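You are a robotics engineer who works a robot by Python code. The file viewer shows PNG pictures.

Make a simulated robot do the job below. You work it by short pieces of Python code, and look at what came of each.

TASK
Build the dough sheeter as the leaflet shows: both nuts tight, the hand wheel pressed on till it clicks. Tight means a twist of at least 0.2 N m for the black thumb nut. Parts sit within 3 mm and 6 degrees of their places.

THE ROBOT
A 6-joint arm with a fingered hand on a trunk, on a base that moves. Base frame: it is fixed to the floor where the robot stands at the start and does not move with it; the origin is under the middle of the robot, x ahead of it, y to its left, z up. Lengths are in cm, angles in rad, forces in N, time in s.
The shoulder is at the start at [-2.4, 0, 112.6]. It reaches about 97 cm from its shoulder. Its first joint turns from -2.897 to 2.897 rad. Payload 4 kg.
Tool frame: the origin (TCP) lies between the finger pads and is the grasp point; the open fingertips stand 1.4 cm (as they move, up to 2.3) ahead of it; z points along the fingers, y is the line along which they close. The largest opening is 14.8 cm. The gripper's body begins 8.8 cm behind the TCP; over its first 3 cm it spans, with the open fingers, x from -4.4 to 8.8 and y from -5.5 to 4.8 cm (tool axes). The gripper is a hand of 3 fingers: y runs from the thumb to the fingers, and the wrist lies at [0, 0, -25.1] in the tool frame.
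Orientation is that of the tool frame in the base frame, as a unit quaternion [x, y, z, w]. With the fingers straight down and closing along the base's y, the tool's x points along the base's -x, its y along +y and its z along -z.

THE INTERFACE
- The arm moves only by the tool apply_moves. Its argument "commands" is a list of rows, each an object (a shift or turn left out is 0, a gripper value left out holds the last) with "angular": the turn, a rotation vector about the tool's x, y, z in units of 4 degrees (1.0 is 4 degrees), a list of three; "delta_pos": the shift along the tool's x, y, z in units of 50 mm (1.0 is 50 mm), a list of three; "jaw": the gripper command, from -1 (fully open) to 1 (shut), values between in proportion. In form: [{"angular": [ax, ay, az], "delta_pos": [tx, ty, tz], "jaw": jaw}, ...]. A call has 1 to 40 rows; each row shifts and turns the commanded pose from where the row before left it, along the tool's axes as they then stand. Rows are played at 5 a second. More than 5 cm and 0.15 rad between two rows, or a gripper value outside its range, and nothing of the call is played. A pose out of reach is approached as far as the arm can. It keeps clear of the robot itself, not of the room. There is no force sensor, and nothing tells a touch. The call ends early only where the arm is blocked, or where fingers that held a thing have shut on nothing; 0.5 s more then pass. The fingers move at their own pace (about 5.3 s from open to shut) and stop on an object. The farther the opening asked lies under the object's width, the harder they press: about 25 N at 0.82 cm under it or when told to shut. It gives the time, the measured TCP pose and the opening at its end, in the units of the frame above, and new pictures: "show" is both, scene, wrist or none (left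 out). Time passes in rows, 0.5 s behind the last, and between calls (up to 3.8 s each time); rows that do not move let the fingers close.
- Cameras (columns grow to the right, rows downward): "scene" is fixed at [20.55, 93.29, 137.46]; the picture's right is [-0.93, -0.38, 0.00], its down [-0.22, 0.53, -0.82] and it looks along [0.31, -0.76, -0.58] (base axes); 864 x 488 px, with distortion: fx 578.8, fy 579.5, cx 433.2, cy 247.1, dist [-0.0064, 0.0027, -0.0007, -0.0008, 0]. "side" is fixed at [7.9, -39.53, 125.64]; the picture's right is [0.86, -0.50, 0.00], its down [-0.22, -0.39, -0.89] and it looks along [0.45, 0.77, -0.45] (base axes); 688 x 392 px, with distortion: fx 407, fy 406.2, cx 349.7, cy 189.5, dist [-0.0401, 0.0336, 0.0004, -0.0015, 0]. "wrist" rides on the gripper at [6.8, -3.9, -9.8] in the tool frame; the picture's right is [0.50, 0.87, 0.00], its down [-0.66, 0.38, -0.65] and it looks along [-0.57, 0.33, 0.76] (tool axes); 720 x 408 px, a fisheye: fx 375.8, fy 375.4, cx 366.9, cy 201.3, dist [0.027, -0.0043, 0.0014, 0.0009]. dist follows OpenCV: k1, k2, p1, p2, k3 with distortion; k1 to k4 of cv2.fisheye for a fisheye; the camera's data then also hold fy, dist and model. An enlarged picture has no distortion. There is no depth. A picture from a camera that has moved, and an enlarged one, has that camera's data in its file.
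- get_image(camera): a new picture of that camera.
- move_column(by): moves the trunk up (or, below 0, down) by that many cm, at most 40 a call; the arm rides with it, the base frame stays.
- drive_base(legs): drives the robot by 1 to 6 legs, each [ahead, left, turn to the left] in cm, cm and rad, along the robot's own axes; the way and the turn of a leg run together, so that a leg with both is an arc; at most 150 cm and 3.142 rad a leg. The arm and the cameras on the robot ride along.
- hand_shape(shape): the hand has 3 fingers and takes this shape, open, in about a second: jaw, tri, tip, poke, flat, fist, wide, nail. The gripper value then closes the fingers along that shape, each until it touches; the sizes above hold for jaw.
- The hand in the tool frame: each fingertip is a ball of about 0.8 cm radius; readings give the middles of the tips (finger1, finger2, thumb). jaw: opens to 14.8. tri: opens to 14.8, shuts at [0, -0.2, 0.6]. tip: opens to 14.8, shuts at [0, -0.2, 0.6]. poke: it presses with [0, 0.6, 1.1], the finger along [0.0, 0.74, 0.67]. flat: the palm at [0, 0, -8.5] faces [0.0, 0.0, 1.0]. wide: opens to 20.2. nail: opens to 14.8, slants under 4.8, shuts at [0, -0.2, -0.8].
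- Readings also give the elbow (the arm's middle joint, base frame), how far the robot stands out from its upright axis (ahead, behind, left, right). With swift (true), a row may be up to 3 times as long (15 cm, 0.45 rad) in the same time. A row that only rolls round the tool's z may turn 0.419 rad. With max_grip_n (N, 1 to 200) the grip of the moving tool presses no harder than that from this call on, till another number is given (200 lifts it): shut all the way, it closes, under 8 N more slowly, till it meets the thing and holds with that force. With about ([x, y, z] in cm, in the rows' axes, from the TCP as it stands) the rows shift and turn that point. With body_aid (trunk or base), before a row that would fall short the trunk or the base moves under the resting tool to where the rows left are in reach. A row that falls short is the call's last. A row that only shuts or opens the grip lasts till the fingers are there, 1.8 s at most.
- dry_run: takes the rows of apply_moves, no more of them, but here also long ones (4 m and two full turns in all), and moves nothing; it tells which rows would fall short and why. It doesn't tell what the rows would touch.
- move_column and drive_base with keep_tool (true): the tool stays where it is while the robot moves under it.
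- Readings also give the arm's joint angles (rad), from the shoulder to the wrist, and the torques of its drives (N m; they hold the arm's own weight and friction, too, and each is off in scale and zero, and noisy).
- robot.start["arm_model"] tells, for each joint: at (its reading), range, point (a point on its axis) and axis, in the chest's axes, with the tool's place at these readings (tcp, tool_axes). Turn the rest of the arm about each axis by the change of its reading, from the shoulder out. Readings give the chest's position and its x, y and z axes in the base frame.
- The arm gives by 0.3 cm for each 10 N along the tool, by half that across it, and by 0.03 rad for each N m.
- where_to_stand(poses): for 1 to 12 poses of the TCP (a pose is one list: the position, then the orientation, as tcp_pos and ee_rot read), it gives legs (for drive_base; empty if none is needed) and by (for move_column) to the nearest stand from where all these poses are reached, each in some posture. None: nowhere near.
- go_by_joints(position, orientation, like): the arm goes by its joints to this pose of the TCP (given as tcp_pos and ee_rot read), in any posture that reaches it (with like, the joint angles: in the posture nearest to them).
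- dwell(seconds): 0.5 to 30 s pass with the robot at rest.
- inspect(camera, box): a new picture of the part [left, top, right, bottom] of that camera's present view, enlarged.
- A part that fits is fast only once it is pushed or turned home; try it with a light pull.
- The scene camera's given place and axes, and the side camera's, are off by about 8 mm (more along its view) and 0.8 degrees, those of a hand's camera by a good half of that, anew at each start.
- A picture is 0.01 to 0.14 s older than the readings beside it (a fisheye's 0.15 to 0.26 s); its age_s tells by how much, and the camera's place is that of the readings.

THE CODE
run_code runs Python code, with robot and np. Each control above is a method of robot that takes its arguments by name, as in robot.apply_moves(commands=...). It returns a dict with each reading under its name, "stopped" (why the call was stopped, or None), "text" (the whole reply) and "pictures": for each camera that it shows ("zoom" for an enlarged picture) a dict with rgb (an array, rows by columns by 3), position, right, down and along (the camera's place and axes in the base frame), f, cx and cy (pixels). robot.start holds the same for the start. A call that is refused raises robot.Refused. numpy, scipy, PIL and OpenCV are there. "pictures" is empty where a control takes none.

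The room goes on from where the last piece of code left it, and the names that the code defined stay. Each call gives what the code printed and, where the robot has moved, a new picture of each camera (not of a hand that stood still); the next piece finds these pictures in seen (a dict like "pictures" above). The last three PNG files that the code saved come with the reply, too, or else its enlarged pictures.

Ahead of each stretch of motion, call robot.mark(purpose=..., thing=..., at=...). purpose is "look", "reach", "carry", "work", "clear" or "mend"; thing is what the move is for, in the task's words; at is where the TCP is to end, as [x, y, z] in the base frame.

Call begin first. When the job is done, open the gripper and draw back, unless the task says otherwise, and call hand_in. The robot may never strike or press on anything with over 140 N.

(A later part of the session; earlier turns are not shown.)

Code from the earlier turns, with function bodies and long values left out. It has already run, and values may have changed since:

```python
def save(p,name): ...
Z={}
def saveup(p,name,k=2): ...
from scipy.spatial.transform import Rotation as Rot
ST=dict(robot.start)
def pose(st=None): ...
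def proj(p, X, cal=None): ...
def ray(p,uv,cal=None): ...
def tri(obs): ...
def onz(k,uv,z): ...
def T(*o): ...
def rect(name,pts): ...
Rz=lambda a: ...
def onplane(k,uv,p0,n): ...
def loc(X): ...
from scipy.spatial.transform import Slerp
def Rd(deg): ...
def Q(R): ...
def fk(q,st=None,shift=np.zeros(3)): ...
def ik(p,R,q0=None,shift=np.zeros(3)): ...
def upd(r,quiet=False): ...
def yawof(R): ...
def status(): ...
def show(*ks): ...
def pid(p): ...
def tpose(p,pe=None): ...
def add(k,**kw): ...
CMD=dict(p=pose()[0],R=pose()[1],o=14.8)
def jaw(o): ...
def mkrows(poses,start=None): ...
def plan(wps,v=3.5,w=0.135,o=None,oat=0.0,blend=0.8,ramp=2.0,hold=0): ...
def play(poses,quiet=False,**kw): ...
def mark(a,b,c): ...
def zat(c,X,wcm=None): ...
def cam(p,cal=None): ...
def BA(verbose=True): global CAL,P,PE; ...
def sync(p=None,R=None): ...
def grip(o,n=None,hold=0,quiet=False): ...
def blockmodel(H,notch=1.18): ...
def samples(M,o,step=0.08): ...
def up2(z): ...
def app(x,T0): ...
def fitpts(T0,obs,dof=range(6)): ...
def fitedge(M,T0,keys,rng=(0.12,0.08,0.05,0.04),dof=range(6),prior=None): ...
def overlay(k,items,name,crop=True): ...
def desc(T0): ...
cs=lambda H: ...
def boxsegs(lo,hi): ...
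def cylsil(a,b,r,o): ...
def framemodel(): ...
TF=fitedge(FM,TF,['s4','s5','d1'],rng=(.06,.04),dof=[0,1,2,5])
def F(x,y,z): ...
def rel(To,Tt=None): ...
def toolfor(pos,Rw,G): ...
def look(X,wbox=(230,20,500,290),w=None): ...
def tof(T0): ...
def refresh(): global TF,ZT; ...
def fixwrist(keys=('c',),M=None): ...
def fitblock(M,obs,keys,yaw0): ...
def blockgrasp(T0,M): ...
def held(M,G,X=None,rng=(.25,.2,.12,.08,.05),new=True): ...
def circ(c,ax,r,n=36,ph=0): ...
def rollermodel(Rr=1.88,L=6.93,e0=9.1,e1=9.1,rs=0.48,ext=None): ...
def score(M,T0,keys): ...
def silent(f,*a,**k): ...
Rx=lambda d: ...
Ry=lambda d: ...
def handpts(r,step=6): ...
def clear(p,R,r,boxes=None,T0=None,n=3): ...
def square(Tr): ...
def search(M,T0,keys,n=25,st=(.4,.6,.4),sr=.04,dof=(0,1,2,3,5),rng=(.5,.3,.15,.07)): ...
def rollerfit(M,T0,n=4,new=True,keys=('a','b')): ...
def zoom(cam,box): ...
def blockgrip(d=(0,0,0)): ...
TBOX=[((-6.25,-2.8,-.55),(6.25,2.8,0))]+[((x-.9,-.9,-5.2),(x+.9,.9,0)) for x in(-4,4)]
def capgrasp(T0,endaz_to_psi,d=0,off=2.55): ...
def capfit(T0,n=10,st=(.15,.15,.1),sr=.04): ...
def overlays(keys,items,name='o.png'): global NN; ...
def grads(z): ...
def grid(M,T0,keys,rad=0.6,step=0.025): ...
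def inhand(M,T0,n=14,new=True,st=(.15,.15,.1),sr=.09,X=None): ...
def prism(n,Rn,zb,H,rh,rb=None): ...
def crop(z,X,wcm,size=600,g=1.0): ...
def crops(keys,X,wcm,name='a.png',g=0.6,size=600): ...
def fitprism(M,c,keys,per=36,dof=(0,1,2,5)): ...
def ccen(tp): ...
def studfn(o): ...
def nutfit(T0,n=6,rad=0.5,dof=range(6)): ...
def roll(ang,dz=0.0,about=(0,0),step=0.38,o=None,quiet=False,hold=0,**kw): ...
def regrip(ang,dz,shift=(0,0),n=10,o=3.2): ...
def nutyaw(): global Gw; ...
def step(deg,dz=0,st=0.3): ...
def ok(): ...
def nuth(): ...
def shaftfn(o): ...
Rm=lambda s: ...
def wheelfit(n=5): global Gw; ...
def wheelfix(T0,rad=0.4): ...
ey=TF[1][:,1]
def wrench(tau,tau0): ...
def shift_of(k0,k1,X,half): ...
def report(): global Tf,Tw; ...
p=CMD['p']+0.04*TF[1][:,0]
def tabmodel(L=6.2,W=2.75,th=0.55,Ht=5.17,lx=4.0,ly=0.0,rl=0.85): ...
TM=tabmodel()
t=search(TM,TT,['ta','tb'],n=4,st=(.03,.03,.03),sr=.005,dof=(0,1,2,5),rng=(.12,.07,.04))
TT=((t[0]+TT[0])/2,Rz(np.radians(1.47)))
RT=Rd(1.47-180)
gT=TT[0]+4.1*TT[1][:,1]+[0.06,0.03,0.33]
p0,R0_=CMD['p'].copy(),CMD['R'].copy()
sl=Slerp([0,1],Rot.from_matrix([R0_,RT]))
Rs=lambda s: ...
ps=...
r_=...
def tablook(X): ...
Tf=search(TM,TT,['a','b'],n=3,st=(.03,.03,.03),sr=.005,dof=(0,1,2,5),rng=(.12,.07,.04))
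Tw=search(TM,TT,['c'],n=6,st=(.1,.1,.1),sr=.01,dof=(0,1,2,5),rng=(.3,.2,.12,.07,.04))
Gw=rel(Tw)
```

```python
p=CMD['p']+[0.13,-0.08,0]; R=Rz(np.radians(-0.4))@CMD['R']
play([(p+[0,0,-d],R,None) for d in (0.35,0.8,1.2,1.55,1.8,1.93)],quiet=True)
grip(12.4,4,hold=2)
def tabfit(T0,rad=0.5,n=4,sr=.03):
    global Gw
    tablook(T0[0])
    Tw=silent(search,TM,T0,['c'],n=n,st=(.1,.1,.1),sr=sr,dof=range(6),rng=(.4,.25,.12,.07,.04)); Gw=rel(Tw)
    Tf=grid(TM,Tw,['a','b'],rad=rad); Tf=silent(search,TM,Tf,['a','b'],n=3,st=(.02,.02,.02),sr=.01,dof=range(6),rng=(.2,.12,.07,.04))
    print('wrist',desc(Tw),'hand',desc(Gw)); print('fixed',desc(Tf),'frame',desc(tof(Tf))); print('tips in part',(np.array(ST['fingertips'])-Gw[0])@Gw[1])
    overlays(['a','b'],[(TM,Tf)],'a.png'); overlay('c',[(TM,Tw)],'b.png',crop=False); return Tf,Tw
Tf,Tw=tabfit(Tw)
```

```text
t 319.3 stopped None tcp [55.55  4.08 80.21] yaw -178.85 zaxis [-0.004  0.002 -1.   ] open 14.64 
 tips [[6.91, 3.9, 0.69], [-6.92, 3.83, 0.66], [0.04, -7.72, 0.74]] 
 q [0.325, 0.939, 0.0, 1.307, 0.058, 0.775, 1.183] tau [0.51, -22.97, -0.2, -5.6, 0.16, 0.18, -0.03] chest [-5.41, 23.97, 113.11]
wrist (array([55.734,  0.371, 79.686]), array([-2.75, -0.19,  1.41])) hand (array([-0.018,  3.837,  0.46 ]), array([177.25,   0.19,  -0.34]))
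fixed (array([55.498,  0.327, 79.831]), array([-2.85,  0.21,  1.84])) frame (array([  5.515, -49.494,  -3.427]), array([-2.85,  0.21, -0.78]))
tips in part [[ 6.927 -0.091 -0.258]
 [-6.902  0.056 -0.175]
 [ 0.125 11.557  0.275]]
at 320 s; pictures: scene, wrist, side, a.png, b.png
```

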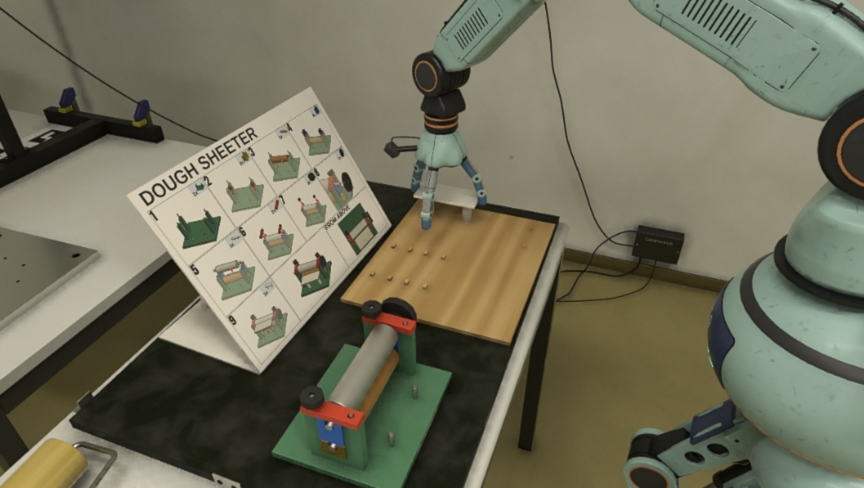

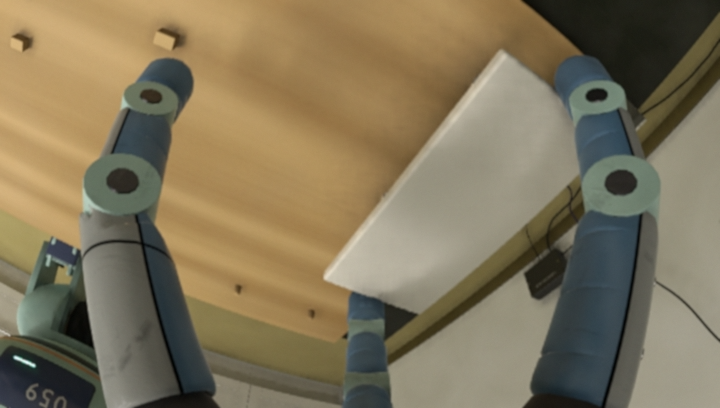

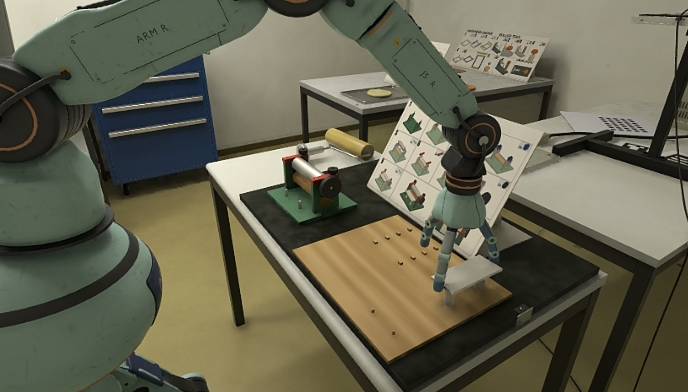

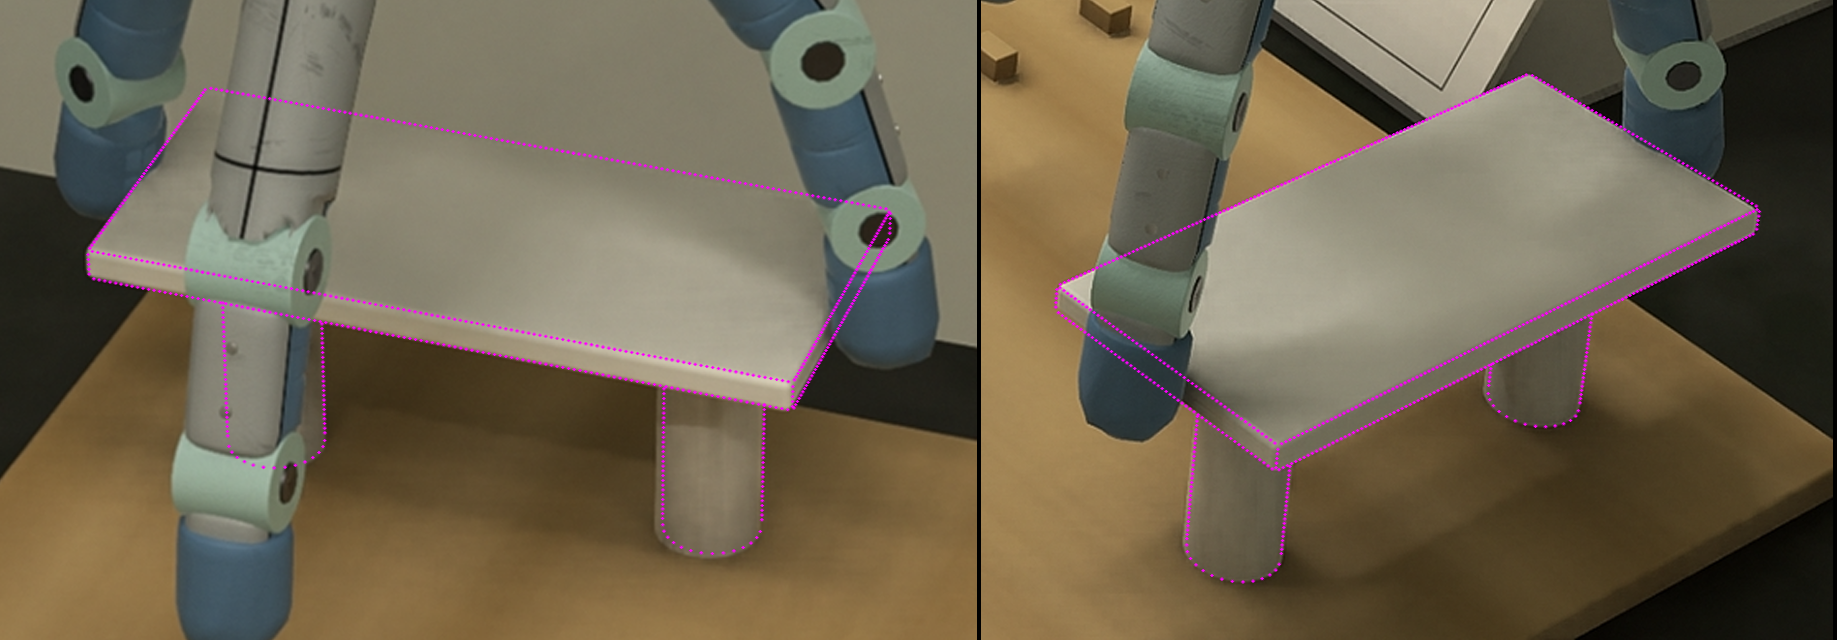

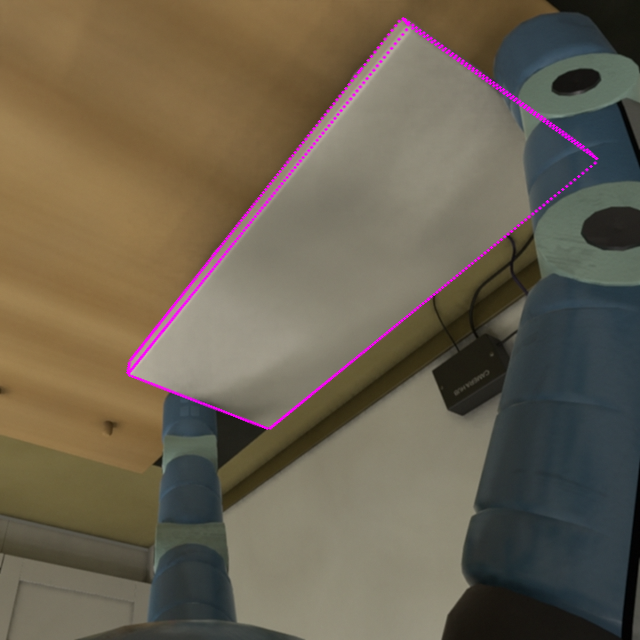

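```python
p=CMD['p'].copy(); R=CMD['R']
mark('carry','white table',F(-9,0,-2.6))
play([(p+[0,-0.15,0],R,None),(p+[0,-0.3,0],R,None),(p+[0,-0.36,0],R,None),(p+[0,-0.36,0.2],R,None),(p+[0,-0.36,0.5],R,None),(p+[0,-0.36,0.8],R,None),(p+[0,-0.36,0.8],R,None)],max_grip_n=7)
Tf,Tw=tabfit((CMD['p']+CMD['R']@Gw[0],CMD['R']@Gw[1]))
```

```text
t 321.4 stopped None tcp [55.57  3.77 80.92] yaw -178.85 zaxis [-0.004  0.004 -1.   ] open 14.39 
 tips [[6.93, 3.57, 0.69], [-6.74, 3.61, 0.73], [0.06, -7.25, 0.91]] 
 q [0.33, 0.929, 0.0, 1.309, 0.061, 0.785, 1.175] tau [1.08, -23.92, -0.13, -6.67, -0.04, 0.08, -0.01] chest [-5.39, 23.97, 113.11]
 rows 7 err [-0.11  -0.078 -0.026] [0.227 0.231 0.076]
wrist (array([55.722,  0.279, 80.434]), array([-3.01, -0.51,  1.7 ])) hand (array([-0.025,  3.569,  0.512]), array([176.99,   0.51,  -0.63]))
fixed (array([55.494,  0.369, 80.426]), array([-2.91,  0.01,  2.13])) frame (array([  5.513, -49.451,  -2.832]), array([-2.91,  0.01, -0.49]))
tips in part [[ 6.952 -0.065 -0.243]
 [-6.717  0.042 -0.156]
 [ 0.2   10.824  0.168]]
at 322 s; pictures: scene, wrist, side, a.png, b.png
```

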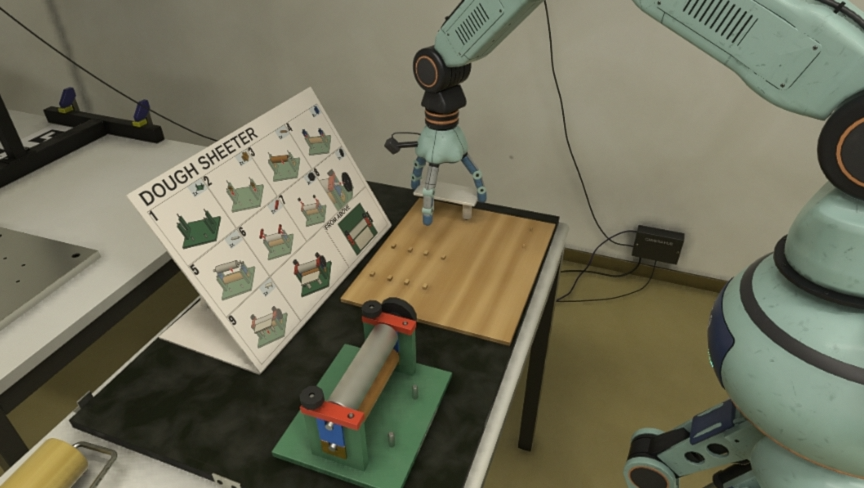

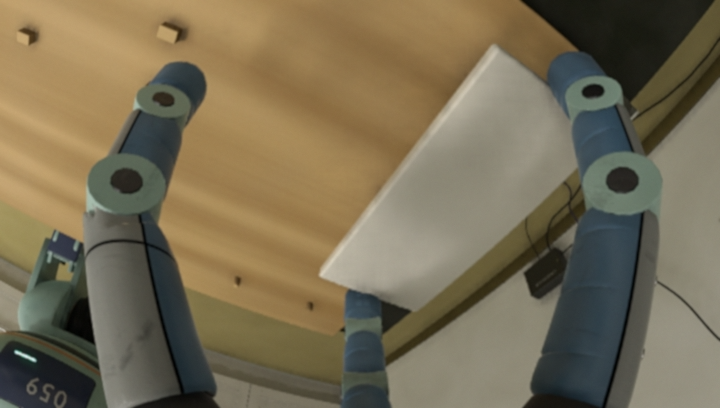

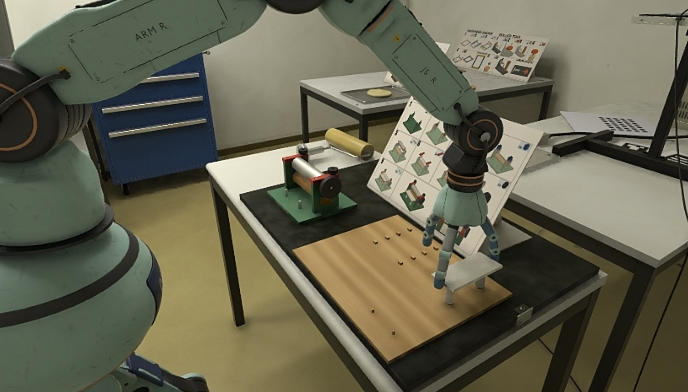

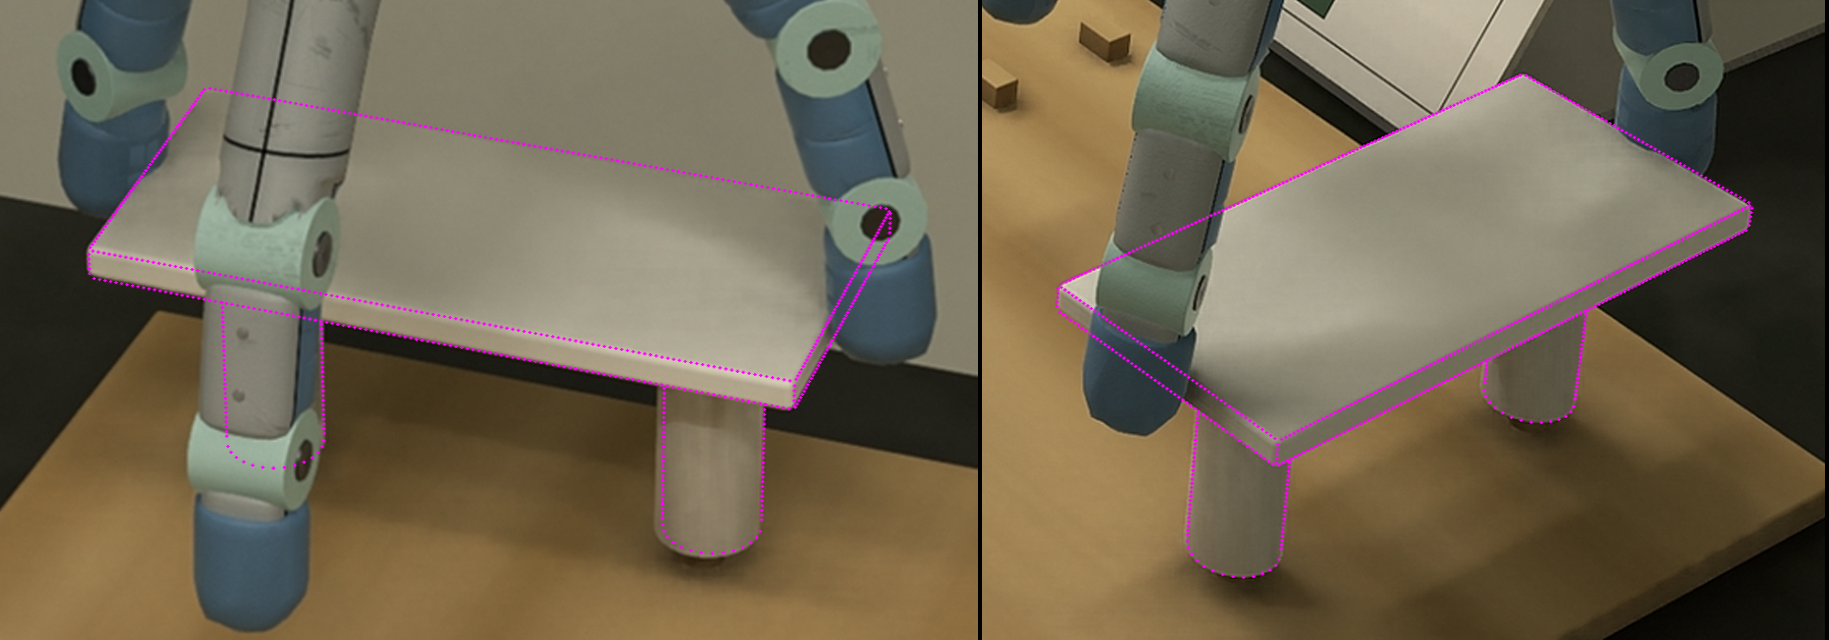

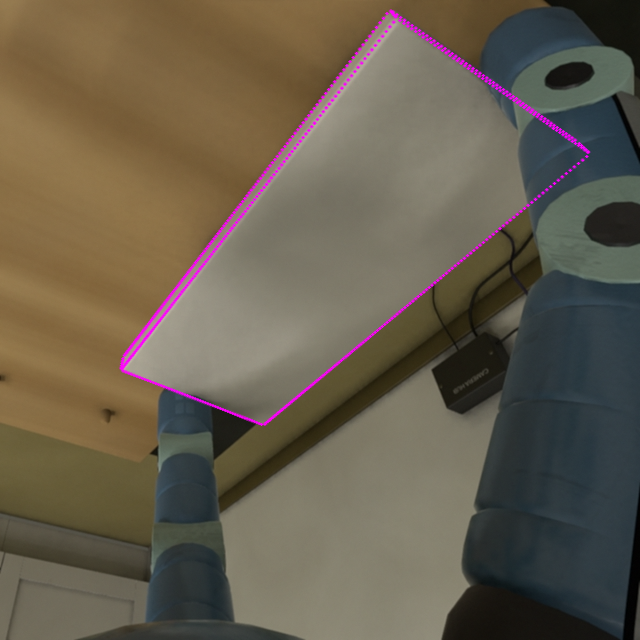

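```python
par=dict(L=6.2,W=2.75,th=0.55,Ht=5.17,lx=4.0,ly=0.0,rl=0.85); Tq=Tf
for it in range(2):
    for k,st_ in (('rl',.025),('lx',.025),('L',.02),('W',.02),('ly',.03),('Ht',.03),('th',.02)):
        res=[]
        for d in (-3,-2,-1,0,1,2,3):
            q=dict(par); q[k]+=d*st_; res.append((score(tabmodel(**q),Tq,['a','b']),d))
        par[k]+=max(res)[1]*st_
    Tq=silent(fitedge,tabmodel(**par),Tq,['a','b'],rng=(.08,.04)); print(par,desc(Tq),score(tabmodel(**par),Tq,['a','b']))
overlays(['a','b'],[(tabmodel(**par),Tq)],'a.png')
DW=dict(S=np.zeros((0,2,3)),B=[],fn=lambda o:cylsil((0,0,-8.1),(0,0,-6.4),0.39,o)); DWP=[]
Z['d']=zat('scene',F(-5.17,0,-7),18); Z['e']=zat('side',F(-5.17,0,-7))
for s in (-1,1):
    t=fitedge(DW,(F(-5.17,4*s,0),TF[1]),['d','e'],rng=(.15,.08,.05,.03),dof=(0,1)); DWP.append(t); print(desc(tof(t)))
overlays(['d','e'],[(DW,t) for t in DWP],'b.png')
```

```text
{'L': 6.180000000000001, 'W': 2.75, 'th': 0.55, 'Ht': 5.17, 'lx': 4.0, 'ly': 0.0, 'rl': 0.85} (array([55.485,  0.365, 80.431]), array([-2.9 , -0.12,  2.04])) 0.9224491
{'L': 6.180000000000001, 'W': 2.75, 'th': 0.55, 'Ht': 5.2, 'lx': 3.975, 'ly': 0.0, 'rl': 0.85} (array([55.484,  0.366, 80.432]), array([-2.85, -0.15,  2.03])) 0.92670393
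 edge n [30, 42] med 0.24
(array([-5.178, -3.976,  0.   ]), array([0., 0., 0.]))
 edge n [25, 41] med 0.27
(array([-5.175,  4.007,  0.   ]), array([0., 0., 0.]))
at 324 s; pictures: a.png, b.png
```

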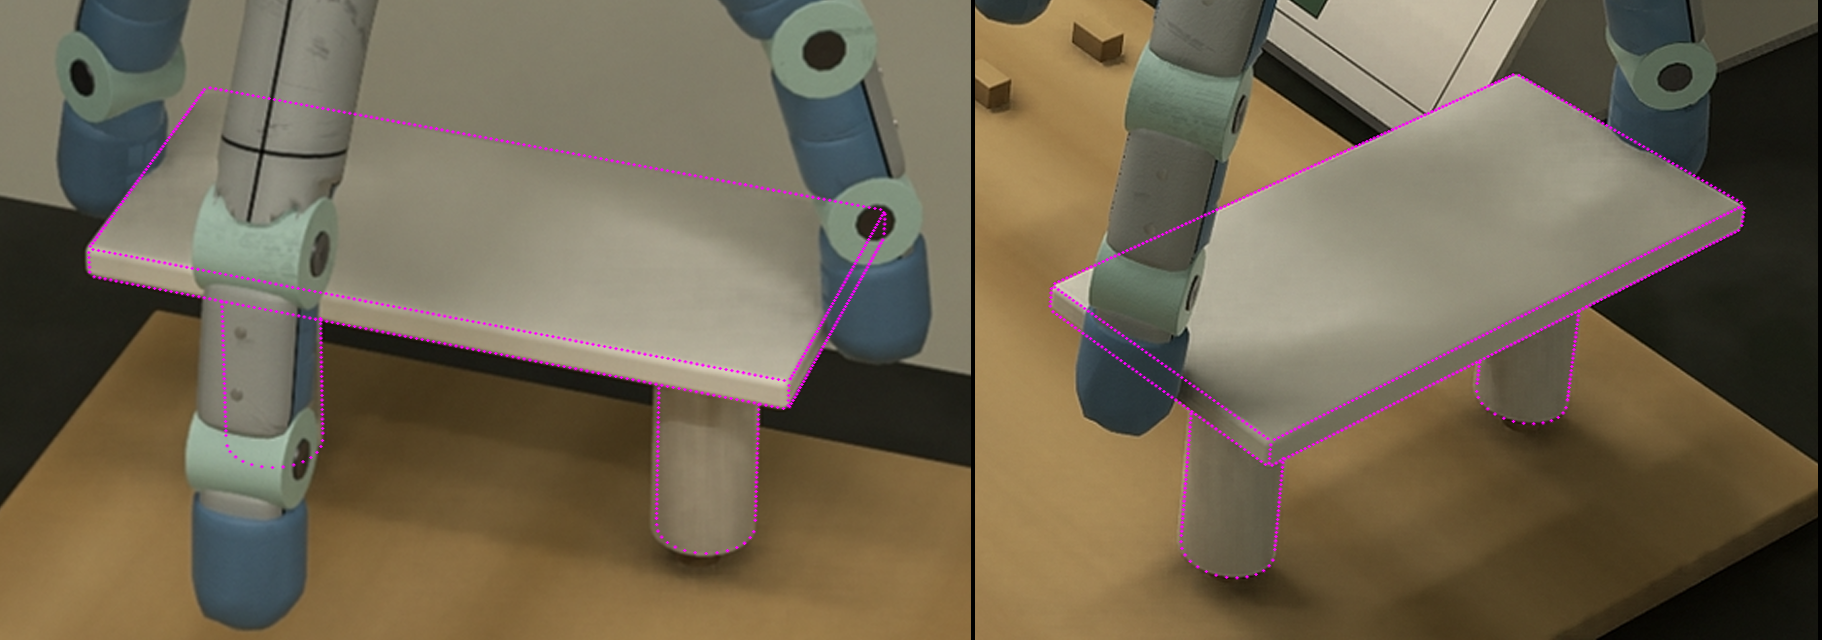

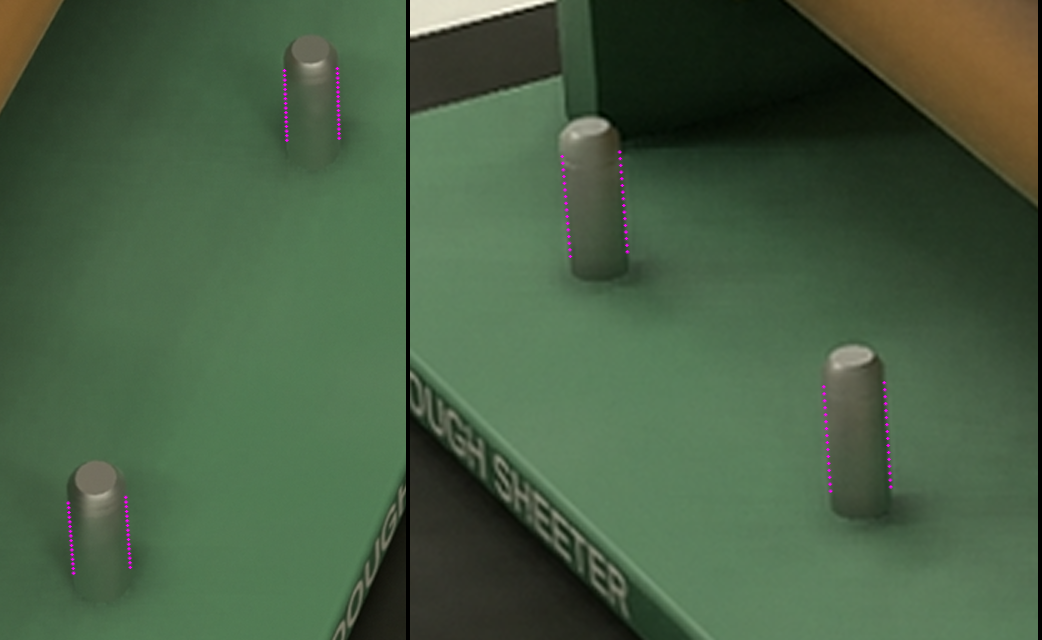

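```python
TM=tabmodel(L=6.18,Ht=5.19,lx=3.985,rl=0.86)
RWt=TF[1]@Rz(np.pi/2); DX,DY=-5.177,0.015
Gc=(Gw[0],rel(Tq)[1])
tp=lambda x,y,z,R=RWt: toolfor(F(x,y,z),R,Gc)
p0=CMD['p'].copy()
wps=[(p0+[0,0,1.6],None,0.9),toolfor((53.5,4,85),Rz(np.radians(14)),Gc),tp(-7.2,-19,2.6),tp(-7.2,-1.5,2.2),tp(DX+0.05,DY,1.2)+(1.5,),tp(DX+0.1,DY+0.05,-0.25)+(0.9,)]
ps=plan(wps,v=3.0,w=0.12,hold=2)
print(len(ps),robot.dry_run(commands=mkrows(ps))['text'][:120])
OB=[((-3.6,-8.9,-8.2),(3.6,-7.1,1.05)),((-3.6,7.1,-8.2),(3.6,8.9,1.05)),((-1.9,-7,-6.6),(1.9,7,1.1)),((-2.8,-11.5,-3.6),(2.8,-10.1,2.0))]
TP=np.array([(x,y,z) for x in np.linspace(-6.2,6.2,25) for y in (-2.75,0,2.75) for z in (0,-.55)])
def tabclear(q,R):
    X=(q+(Gc[0]+TP@Gc[1].T)@R.T-TF[0])@TF[1]
    return min(np.linalg.norm(np.maximum(0,np.maximum(np.array(lo)-X,X-np.array(hi))),axis=1).min() for lo,hi in OB)
cl=[(round(tabclear(q,R),2),clear(q,R,7.8,OB,TF,1)[0][1]) for q,R,_ in ps]; print(cl[-14:])
assert min(min(c) for c in cl)>0.2
mark('carry','white table',tp(DX,DY,-3.03)[0])
play(ps)
Tf,Tw=tabfit((CMD['p']+CMD['R']@Gw[0],CMD['R']@Gw[1]))
```

```text
29 every row is in reach
fingertips at the last pose, as now bent (base frame): [[42.5, 56.2, 82.7], [42.8, 42.5, 82.7], [3
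[(np.float64(2.68), 2.66), (np.float64(1.57), 2.96), (np.float64(1.24), 2.58), (np.float64(1.19), 3.23), (np.float64(1.14), 4.14), (np.float64(1.1), 3.46), (np.float64(0.99), 2.73), (np.float64(0.36), 2.0), (np.float64(0.57), 0.86), (np.float64(0.48), 0.28), (np.float64(0.43), 0.23), (np.float64(0.43), 0.22), (np.float64(0.43), 0.22), (np.float64(0.43), 0.22)]
t 332.0 stopped None tcp [39.19 49.15 83.38] yaw -88.54 zaxis [-0.049 -0.005 -0.999] open 14.39 
 tips [[6.85, 3.63, 0.68], [-6.86, 3.52, 0.76], [0.06, -7.25, 0.91]] 
 q [-0.534, 0.668, 0.0, 1.834, -0.082, 0.572, 0.572] tau [-1.34, -20.42, 0.31, -4.63, 0.08, 0.01, -0.08] chest [-5.39, 23.97, 113.11]
 rows 29 err [ 0.077 -0.124 -0.317] [-0.012 -0.011 -0.207]
wrist (array([42.543, 49.409, 83.071]), array([ 2.99, -0.45, 91.72])) hand (array([0.038, 3.459, 0.454]), array([-179.86,    0.65,   -0.08]))
fixed (array([42.629, 49.199, 82.773]), array([ 3.34, -0.65, 91.71])) frame (array([-5.106, -0.084, -0.485]), array([ 3.34, -0.65, 89.09]))
tips in part [[ 6.809 -0.181 -0.302]
 [-6.901 -0.052 -0.228]
 [ 0.032 10.708 -0.482]]
at 333 s; pictures: scene, wrist, side, a.png, b.png
```

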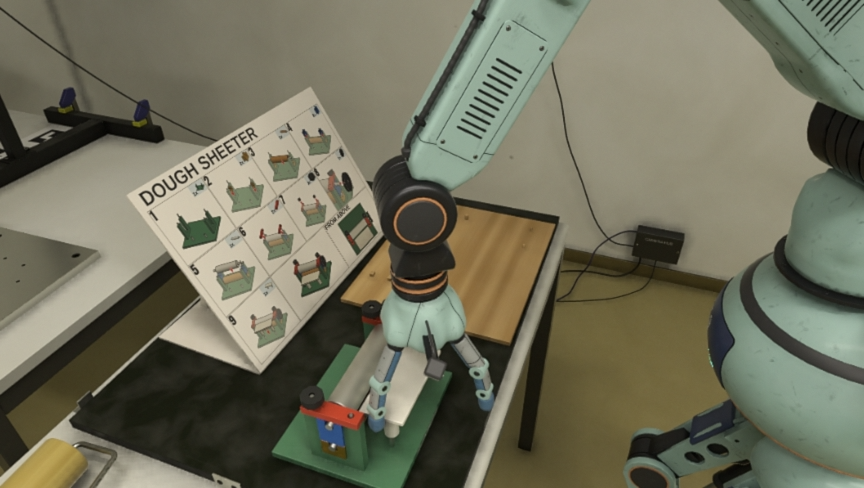

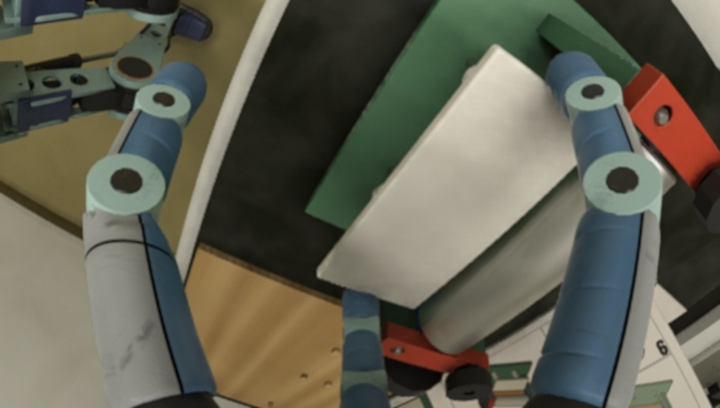

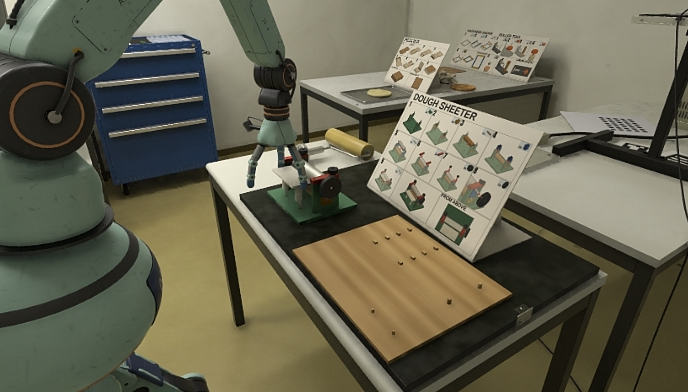

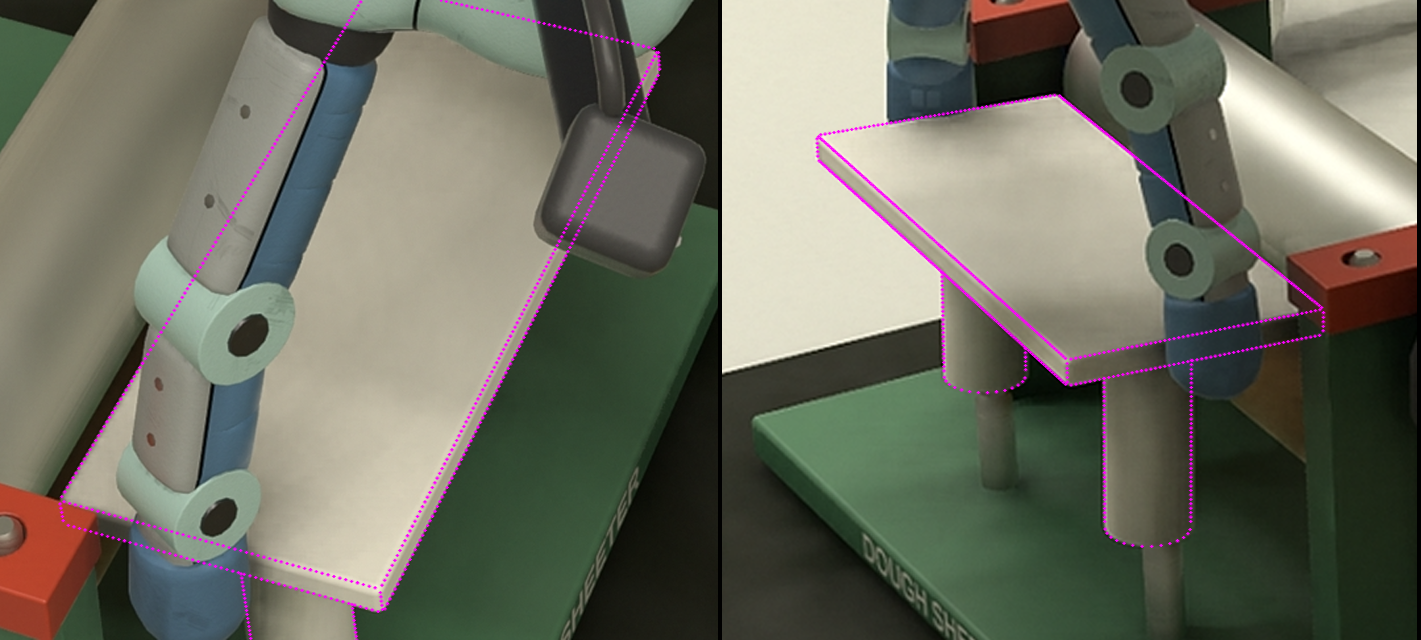

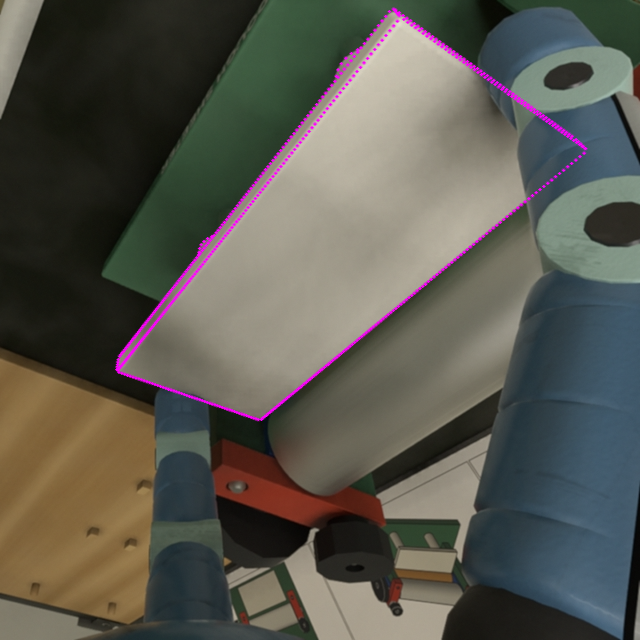

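```python
def tablook(X):
    Z['a']=zat('scene',X+[0,0,-1.5],29); Z['b']=zat('side',X+[0,0,-2],20); Z['c']=zoom('wrist',(250,40,610,380))
Gc=rel(Tf)
play(plan([tp(DX,DY,-0.55)],v=0.3,w=0.03,ramp=1,hold=2))
Tf,Tw=tabfit((CMD['p']+CMD['R']@Gw[0],CMD['R']@Gw[1]))
def legs(Tq): t,R=tof(Tq); return (t+np.array([[-3.985,0,-5.19],[3.985,0,-5.19]])@R.T).round(3)
print(legs(Tf))
```

```text
t 335.8 stopped None tcp [38.91 49.26 83.36] yaw -87.41 zaxis [ 0.002 -0.013 -1.   ] open 14.39 
 tips [[6.85, 3.63, 0.68], [-6.86, 3.52, 0.76], [0.06, -7.25, 0.91]] 
 q [-0.557, 0.656, 0.0, 1.874, -0.169, 0.51, 0.654] tau [-1.51, -19.75, 0.13, -5.77, 0.03, 0.09, -0.08] chest [-5.39, 23.98, 113.11]
 rows 6 err [-0.078 -0.062 -0.064] [0.094 0.428 0.058]
wrist (array([42.446, 49.506, 82.999]), array([-0.03,  0.16, 92.62])) hand (array([0.037, 3.459, 0.454]), array([-179.54,    0.68,   -0.09]))
fixed (array([42.479, 49.377, 82.771]), array([ 0.5 ,  0.05, 92.81])) frame (array([-5.248,  0.1  , -0.487]), array([ 0.5 ,  0.05, 90.19]))
tips in part [[ 6.81  -0.183 -0.306]
 [-6.9   -0.052 -0.223]
 [ 0.034 10.705 -0.542]]
[[-5.28  -3.89  -5.673]
 [-5.306  4.08  -5.68 ]]
at 336 s; pictures: scene, wrist, side, a.png, b.png
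```

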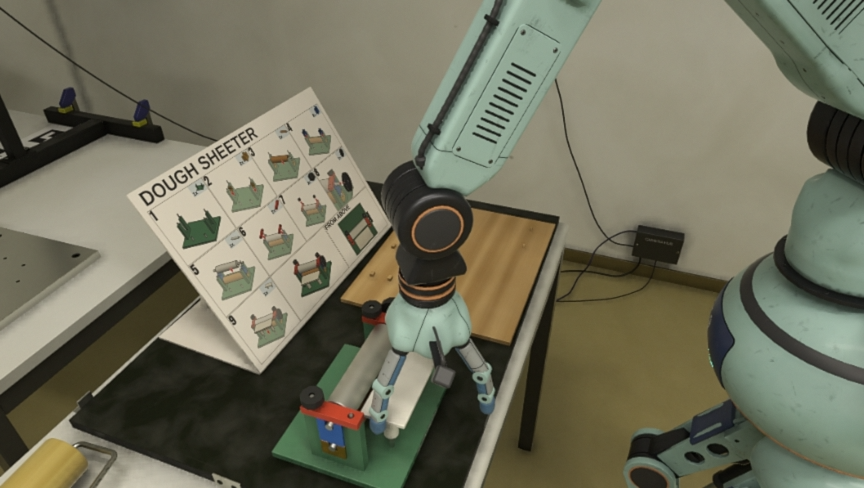

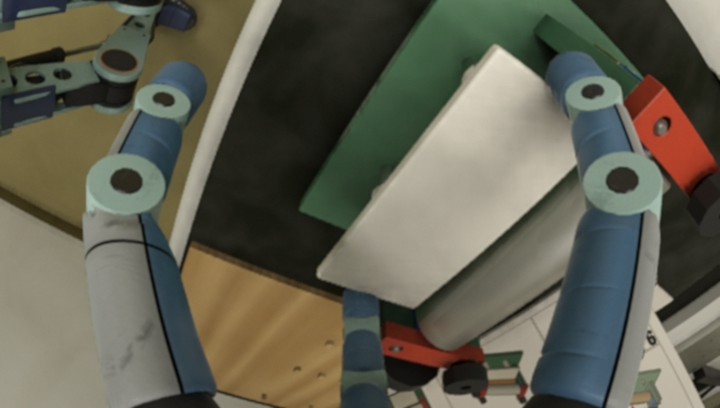

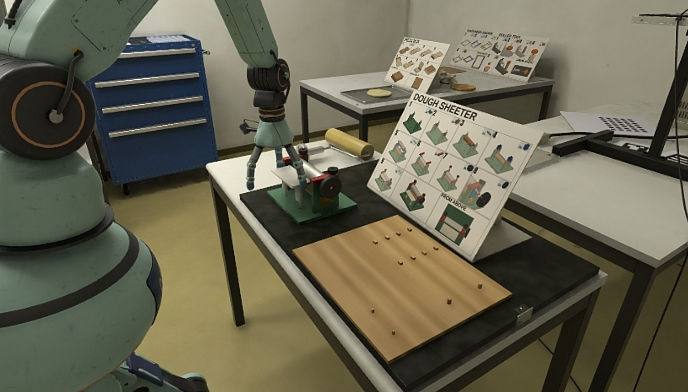

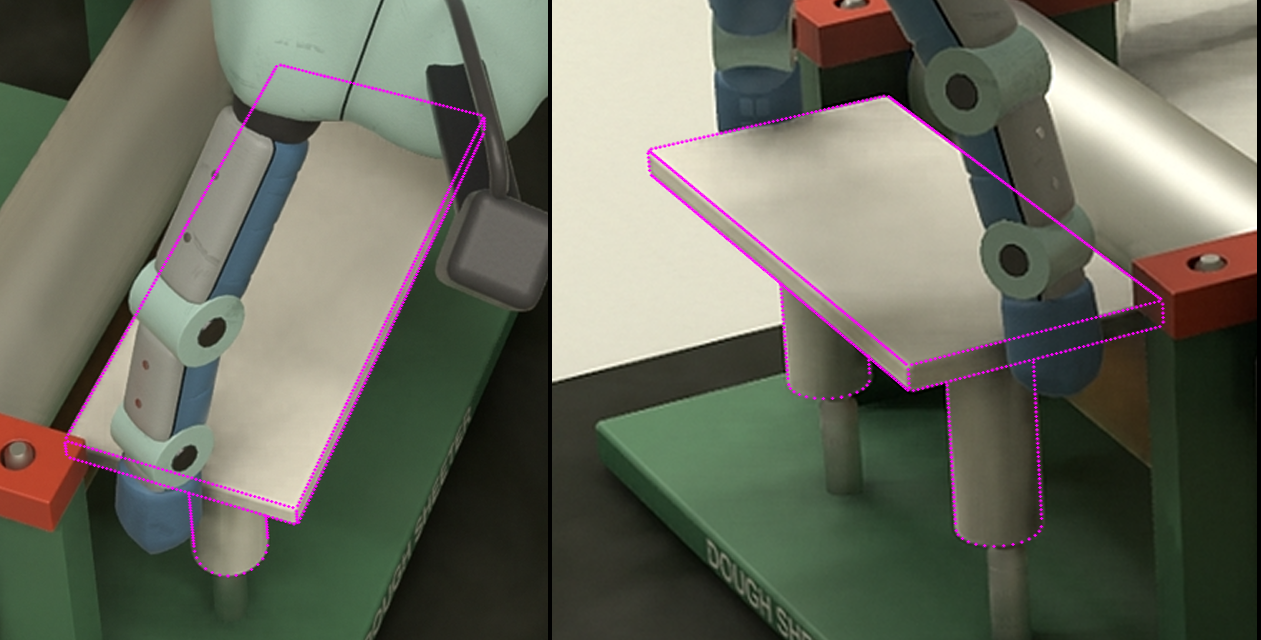

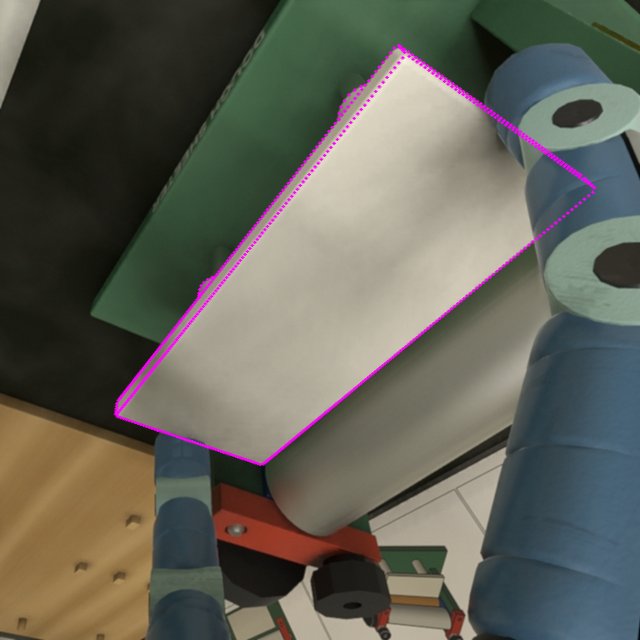

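```python
tau0=np.array(ST['joint torques'])
p=CMD['p']+TF[1]@np.array([0.11,-0.08,0]); R=CMD['R']
play([(p+[0,0,-d],R,None) for d in (0.05,0.18,0.38,0.6,0.85,1.1,1.1)])
print('force',wrench(ST['joint torques'],tau0))
Tf,Tw=tabfit((CMD['p']+CMD['R']@Gw[0],CMD['R']@Gw[1])); print(legs(Tf))
```

```text
t 339.8 stopped None tcp [39.23 49.1  82.12] yaw -87.41 zaxis [ 0.002 -0.016 -1.   ] open 14.39 
 tips [[6.85, 3.63, 0.68], [-6.81, 3.53, 0.75], [0.06, -7.25, 0.91]] 
 q [-0.55, 0.681, 0.0, 1.871, -0.175, 0.49, 0.654] tau [-1.05, -20.18, 0.15, -4.88, 0.0, -0.05, -0.06] chest [-5.39, 23.97, 113.11]
 rows 7 err [ 0.128 -0.147 -0.204] [-0.068  0.425  0.057]
force [ 0.4 -0.2 -1.2]
wrist (array([42.556, 49.435, 81.906]), array([-0.11,  0.08, 92.65])) hand (array([0.041, 3.456, 0.447]), array([-179.63,    0.76,   -0.12]))
fixed (array([42.579, 49.237, 81.667]), array([ 0.54,  0.07, 92.81])) frame (array([-5.155, -0.045, -1.591]), array([ 0.54,  0.07, 90.19]))
tips in part [[ 6.805 -0.19  -0.322]
 [-6.855 -0.061 -0.212]
 [ 0.034 10.703 -0.533]]
[[-5.191 -4.036 -6.776]
 [-5.217  3.934 -6.785]]
at 340 s; pictures: scene, wrist, side, a.png, b.png
```

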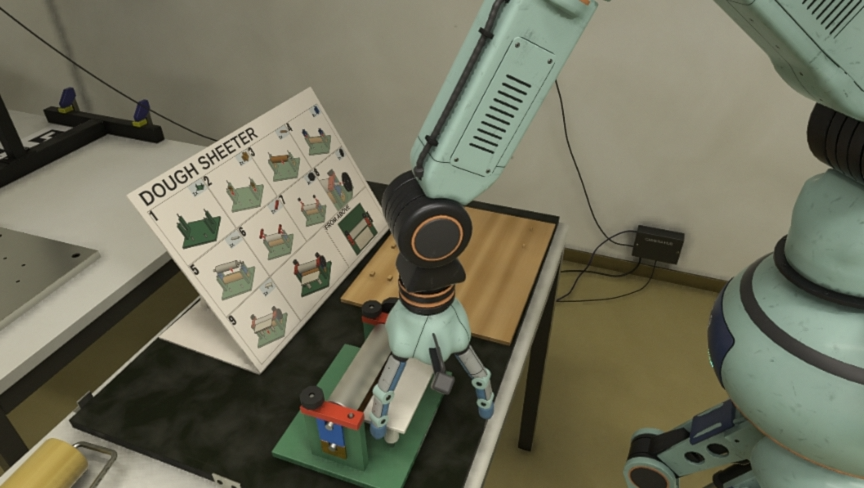

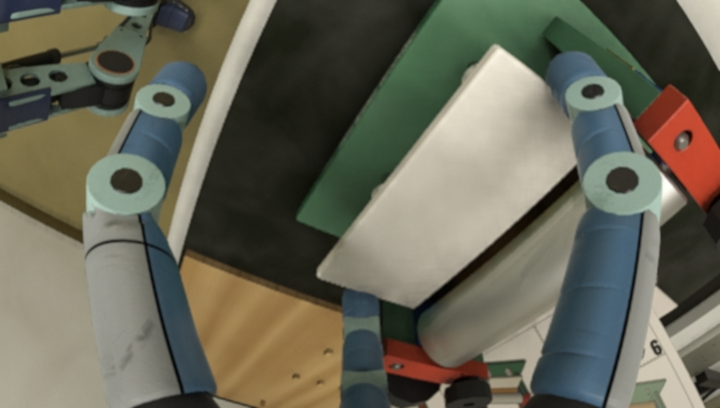

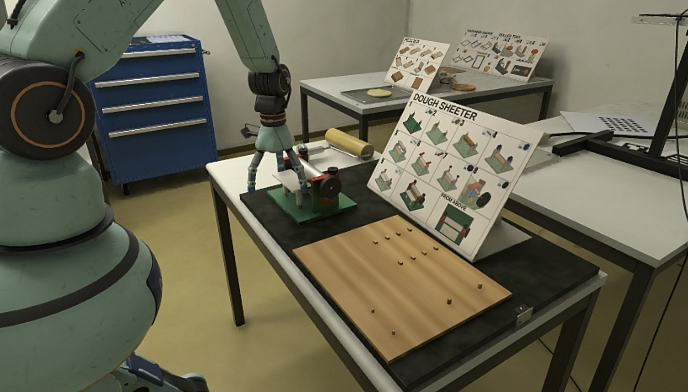

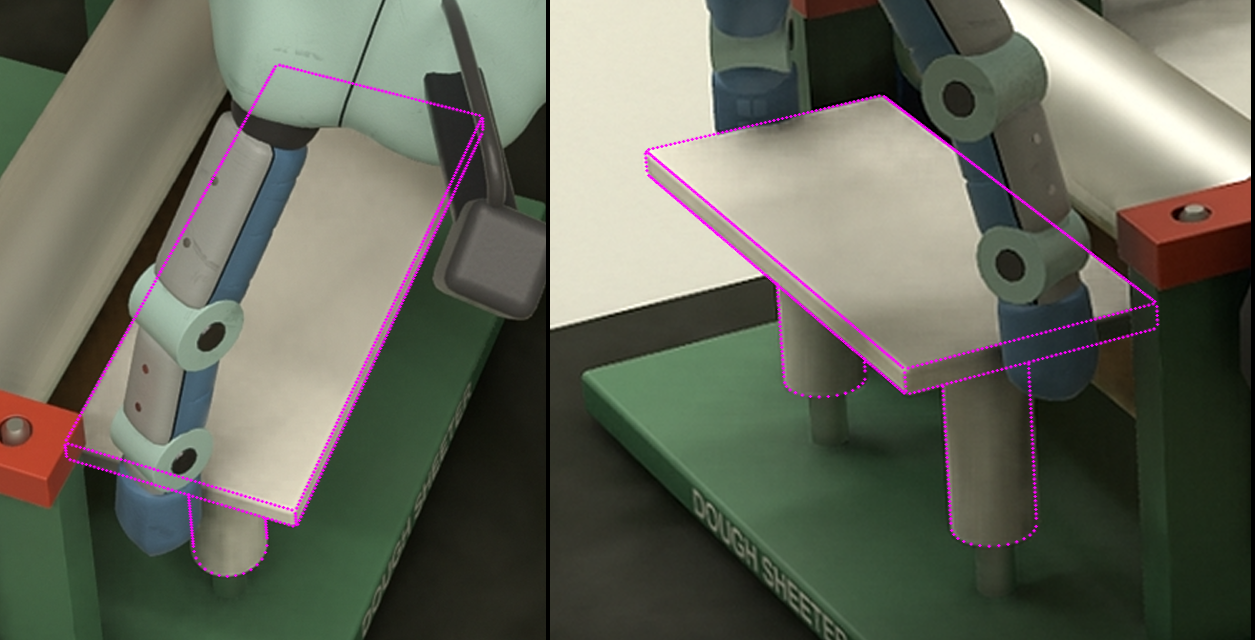

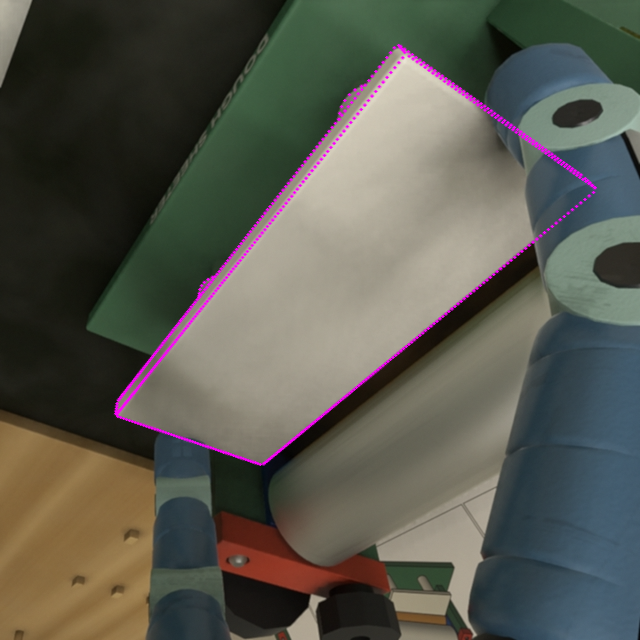

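```python
tau0=(tau0+np.array(ST['joint torques']))/2
p=CMD['p']+TF[1]@np.array([0.0,0.04,0]); R=CMD['R']
mark('work','white table',p+[0,0,-1.75])
play([(p+[0,0,-d],R,None) for d in (0.3,0.65,1.0,1.3,1.55,1.75,1.75)])
print('force',wrench(ST['joint torques'],tau0))
Tf,Tw=tabfit((CMD['p']+CMD['R']@Gw[0],CMD['R']@Gw[1])); print(legs(Tf))
```

```text
t 342.2 stopped None tcp [39.13 49.09 80.61] yaw -87.33 zaxis [ 0.005 -0.013 -1.   ] open 14.39 
 tips [[6.94, 3.45, 0.7], [-6.81, 3.53, 0.75], [0.06, -7.25, 0.91]] 
 q [-0.548, 0.716, 0.0, 1.864, -0.187, 0.459, 0.665] tau [-0.71, -18.96, 0.1, -3.6, -0.12, 0.11, 0.01] chest [-5.41, 23.98, 113.11]
 rows 7 err [ 0.03  -0.197  0.036] [0.097 0.267 0.142]
force [-0.1 -1.1 -3.5]
wrist (array([42.552, 49.508, 80.22 ]), array([-0.09,  0.12, 92.66])) hand (array([0.074, 3.455, 0.383]), array([-179.61,    0.73,   -0.12]))
fixed (array([42.588, 49.256, 80.182]), array([ 0.24, -0.02, 92.91])) frame (array([-5.145, -0.026, -3.076]), array([ 0.24, -0.02, 90.29]))
tips in part [[ 6.862 -0.012 -0.404]
 [-6.888 -0.062 -0.28 ]
 [ 0.003 10.701 -0.601]]
[[-5.146 -4.009 -8.268]
 [-5.187  3.961 -8.265]]
at 343 s; pictures: scene, wrist, side, a.png, b.png
```

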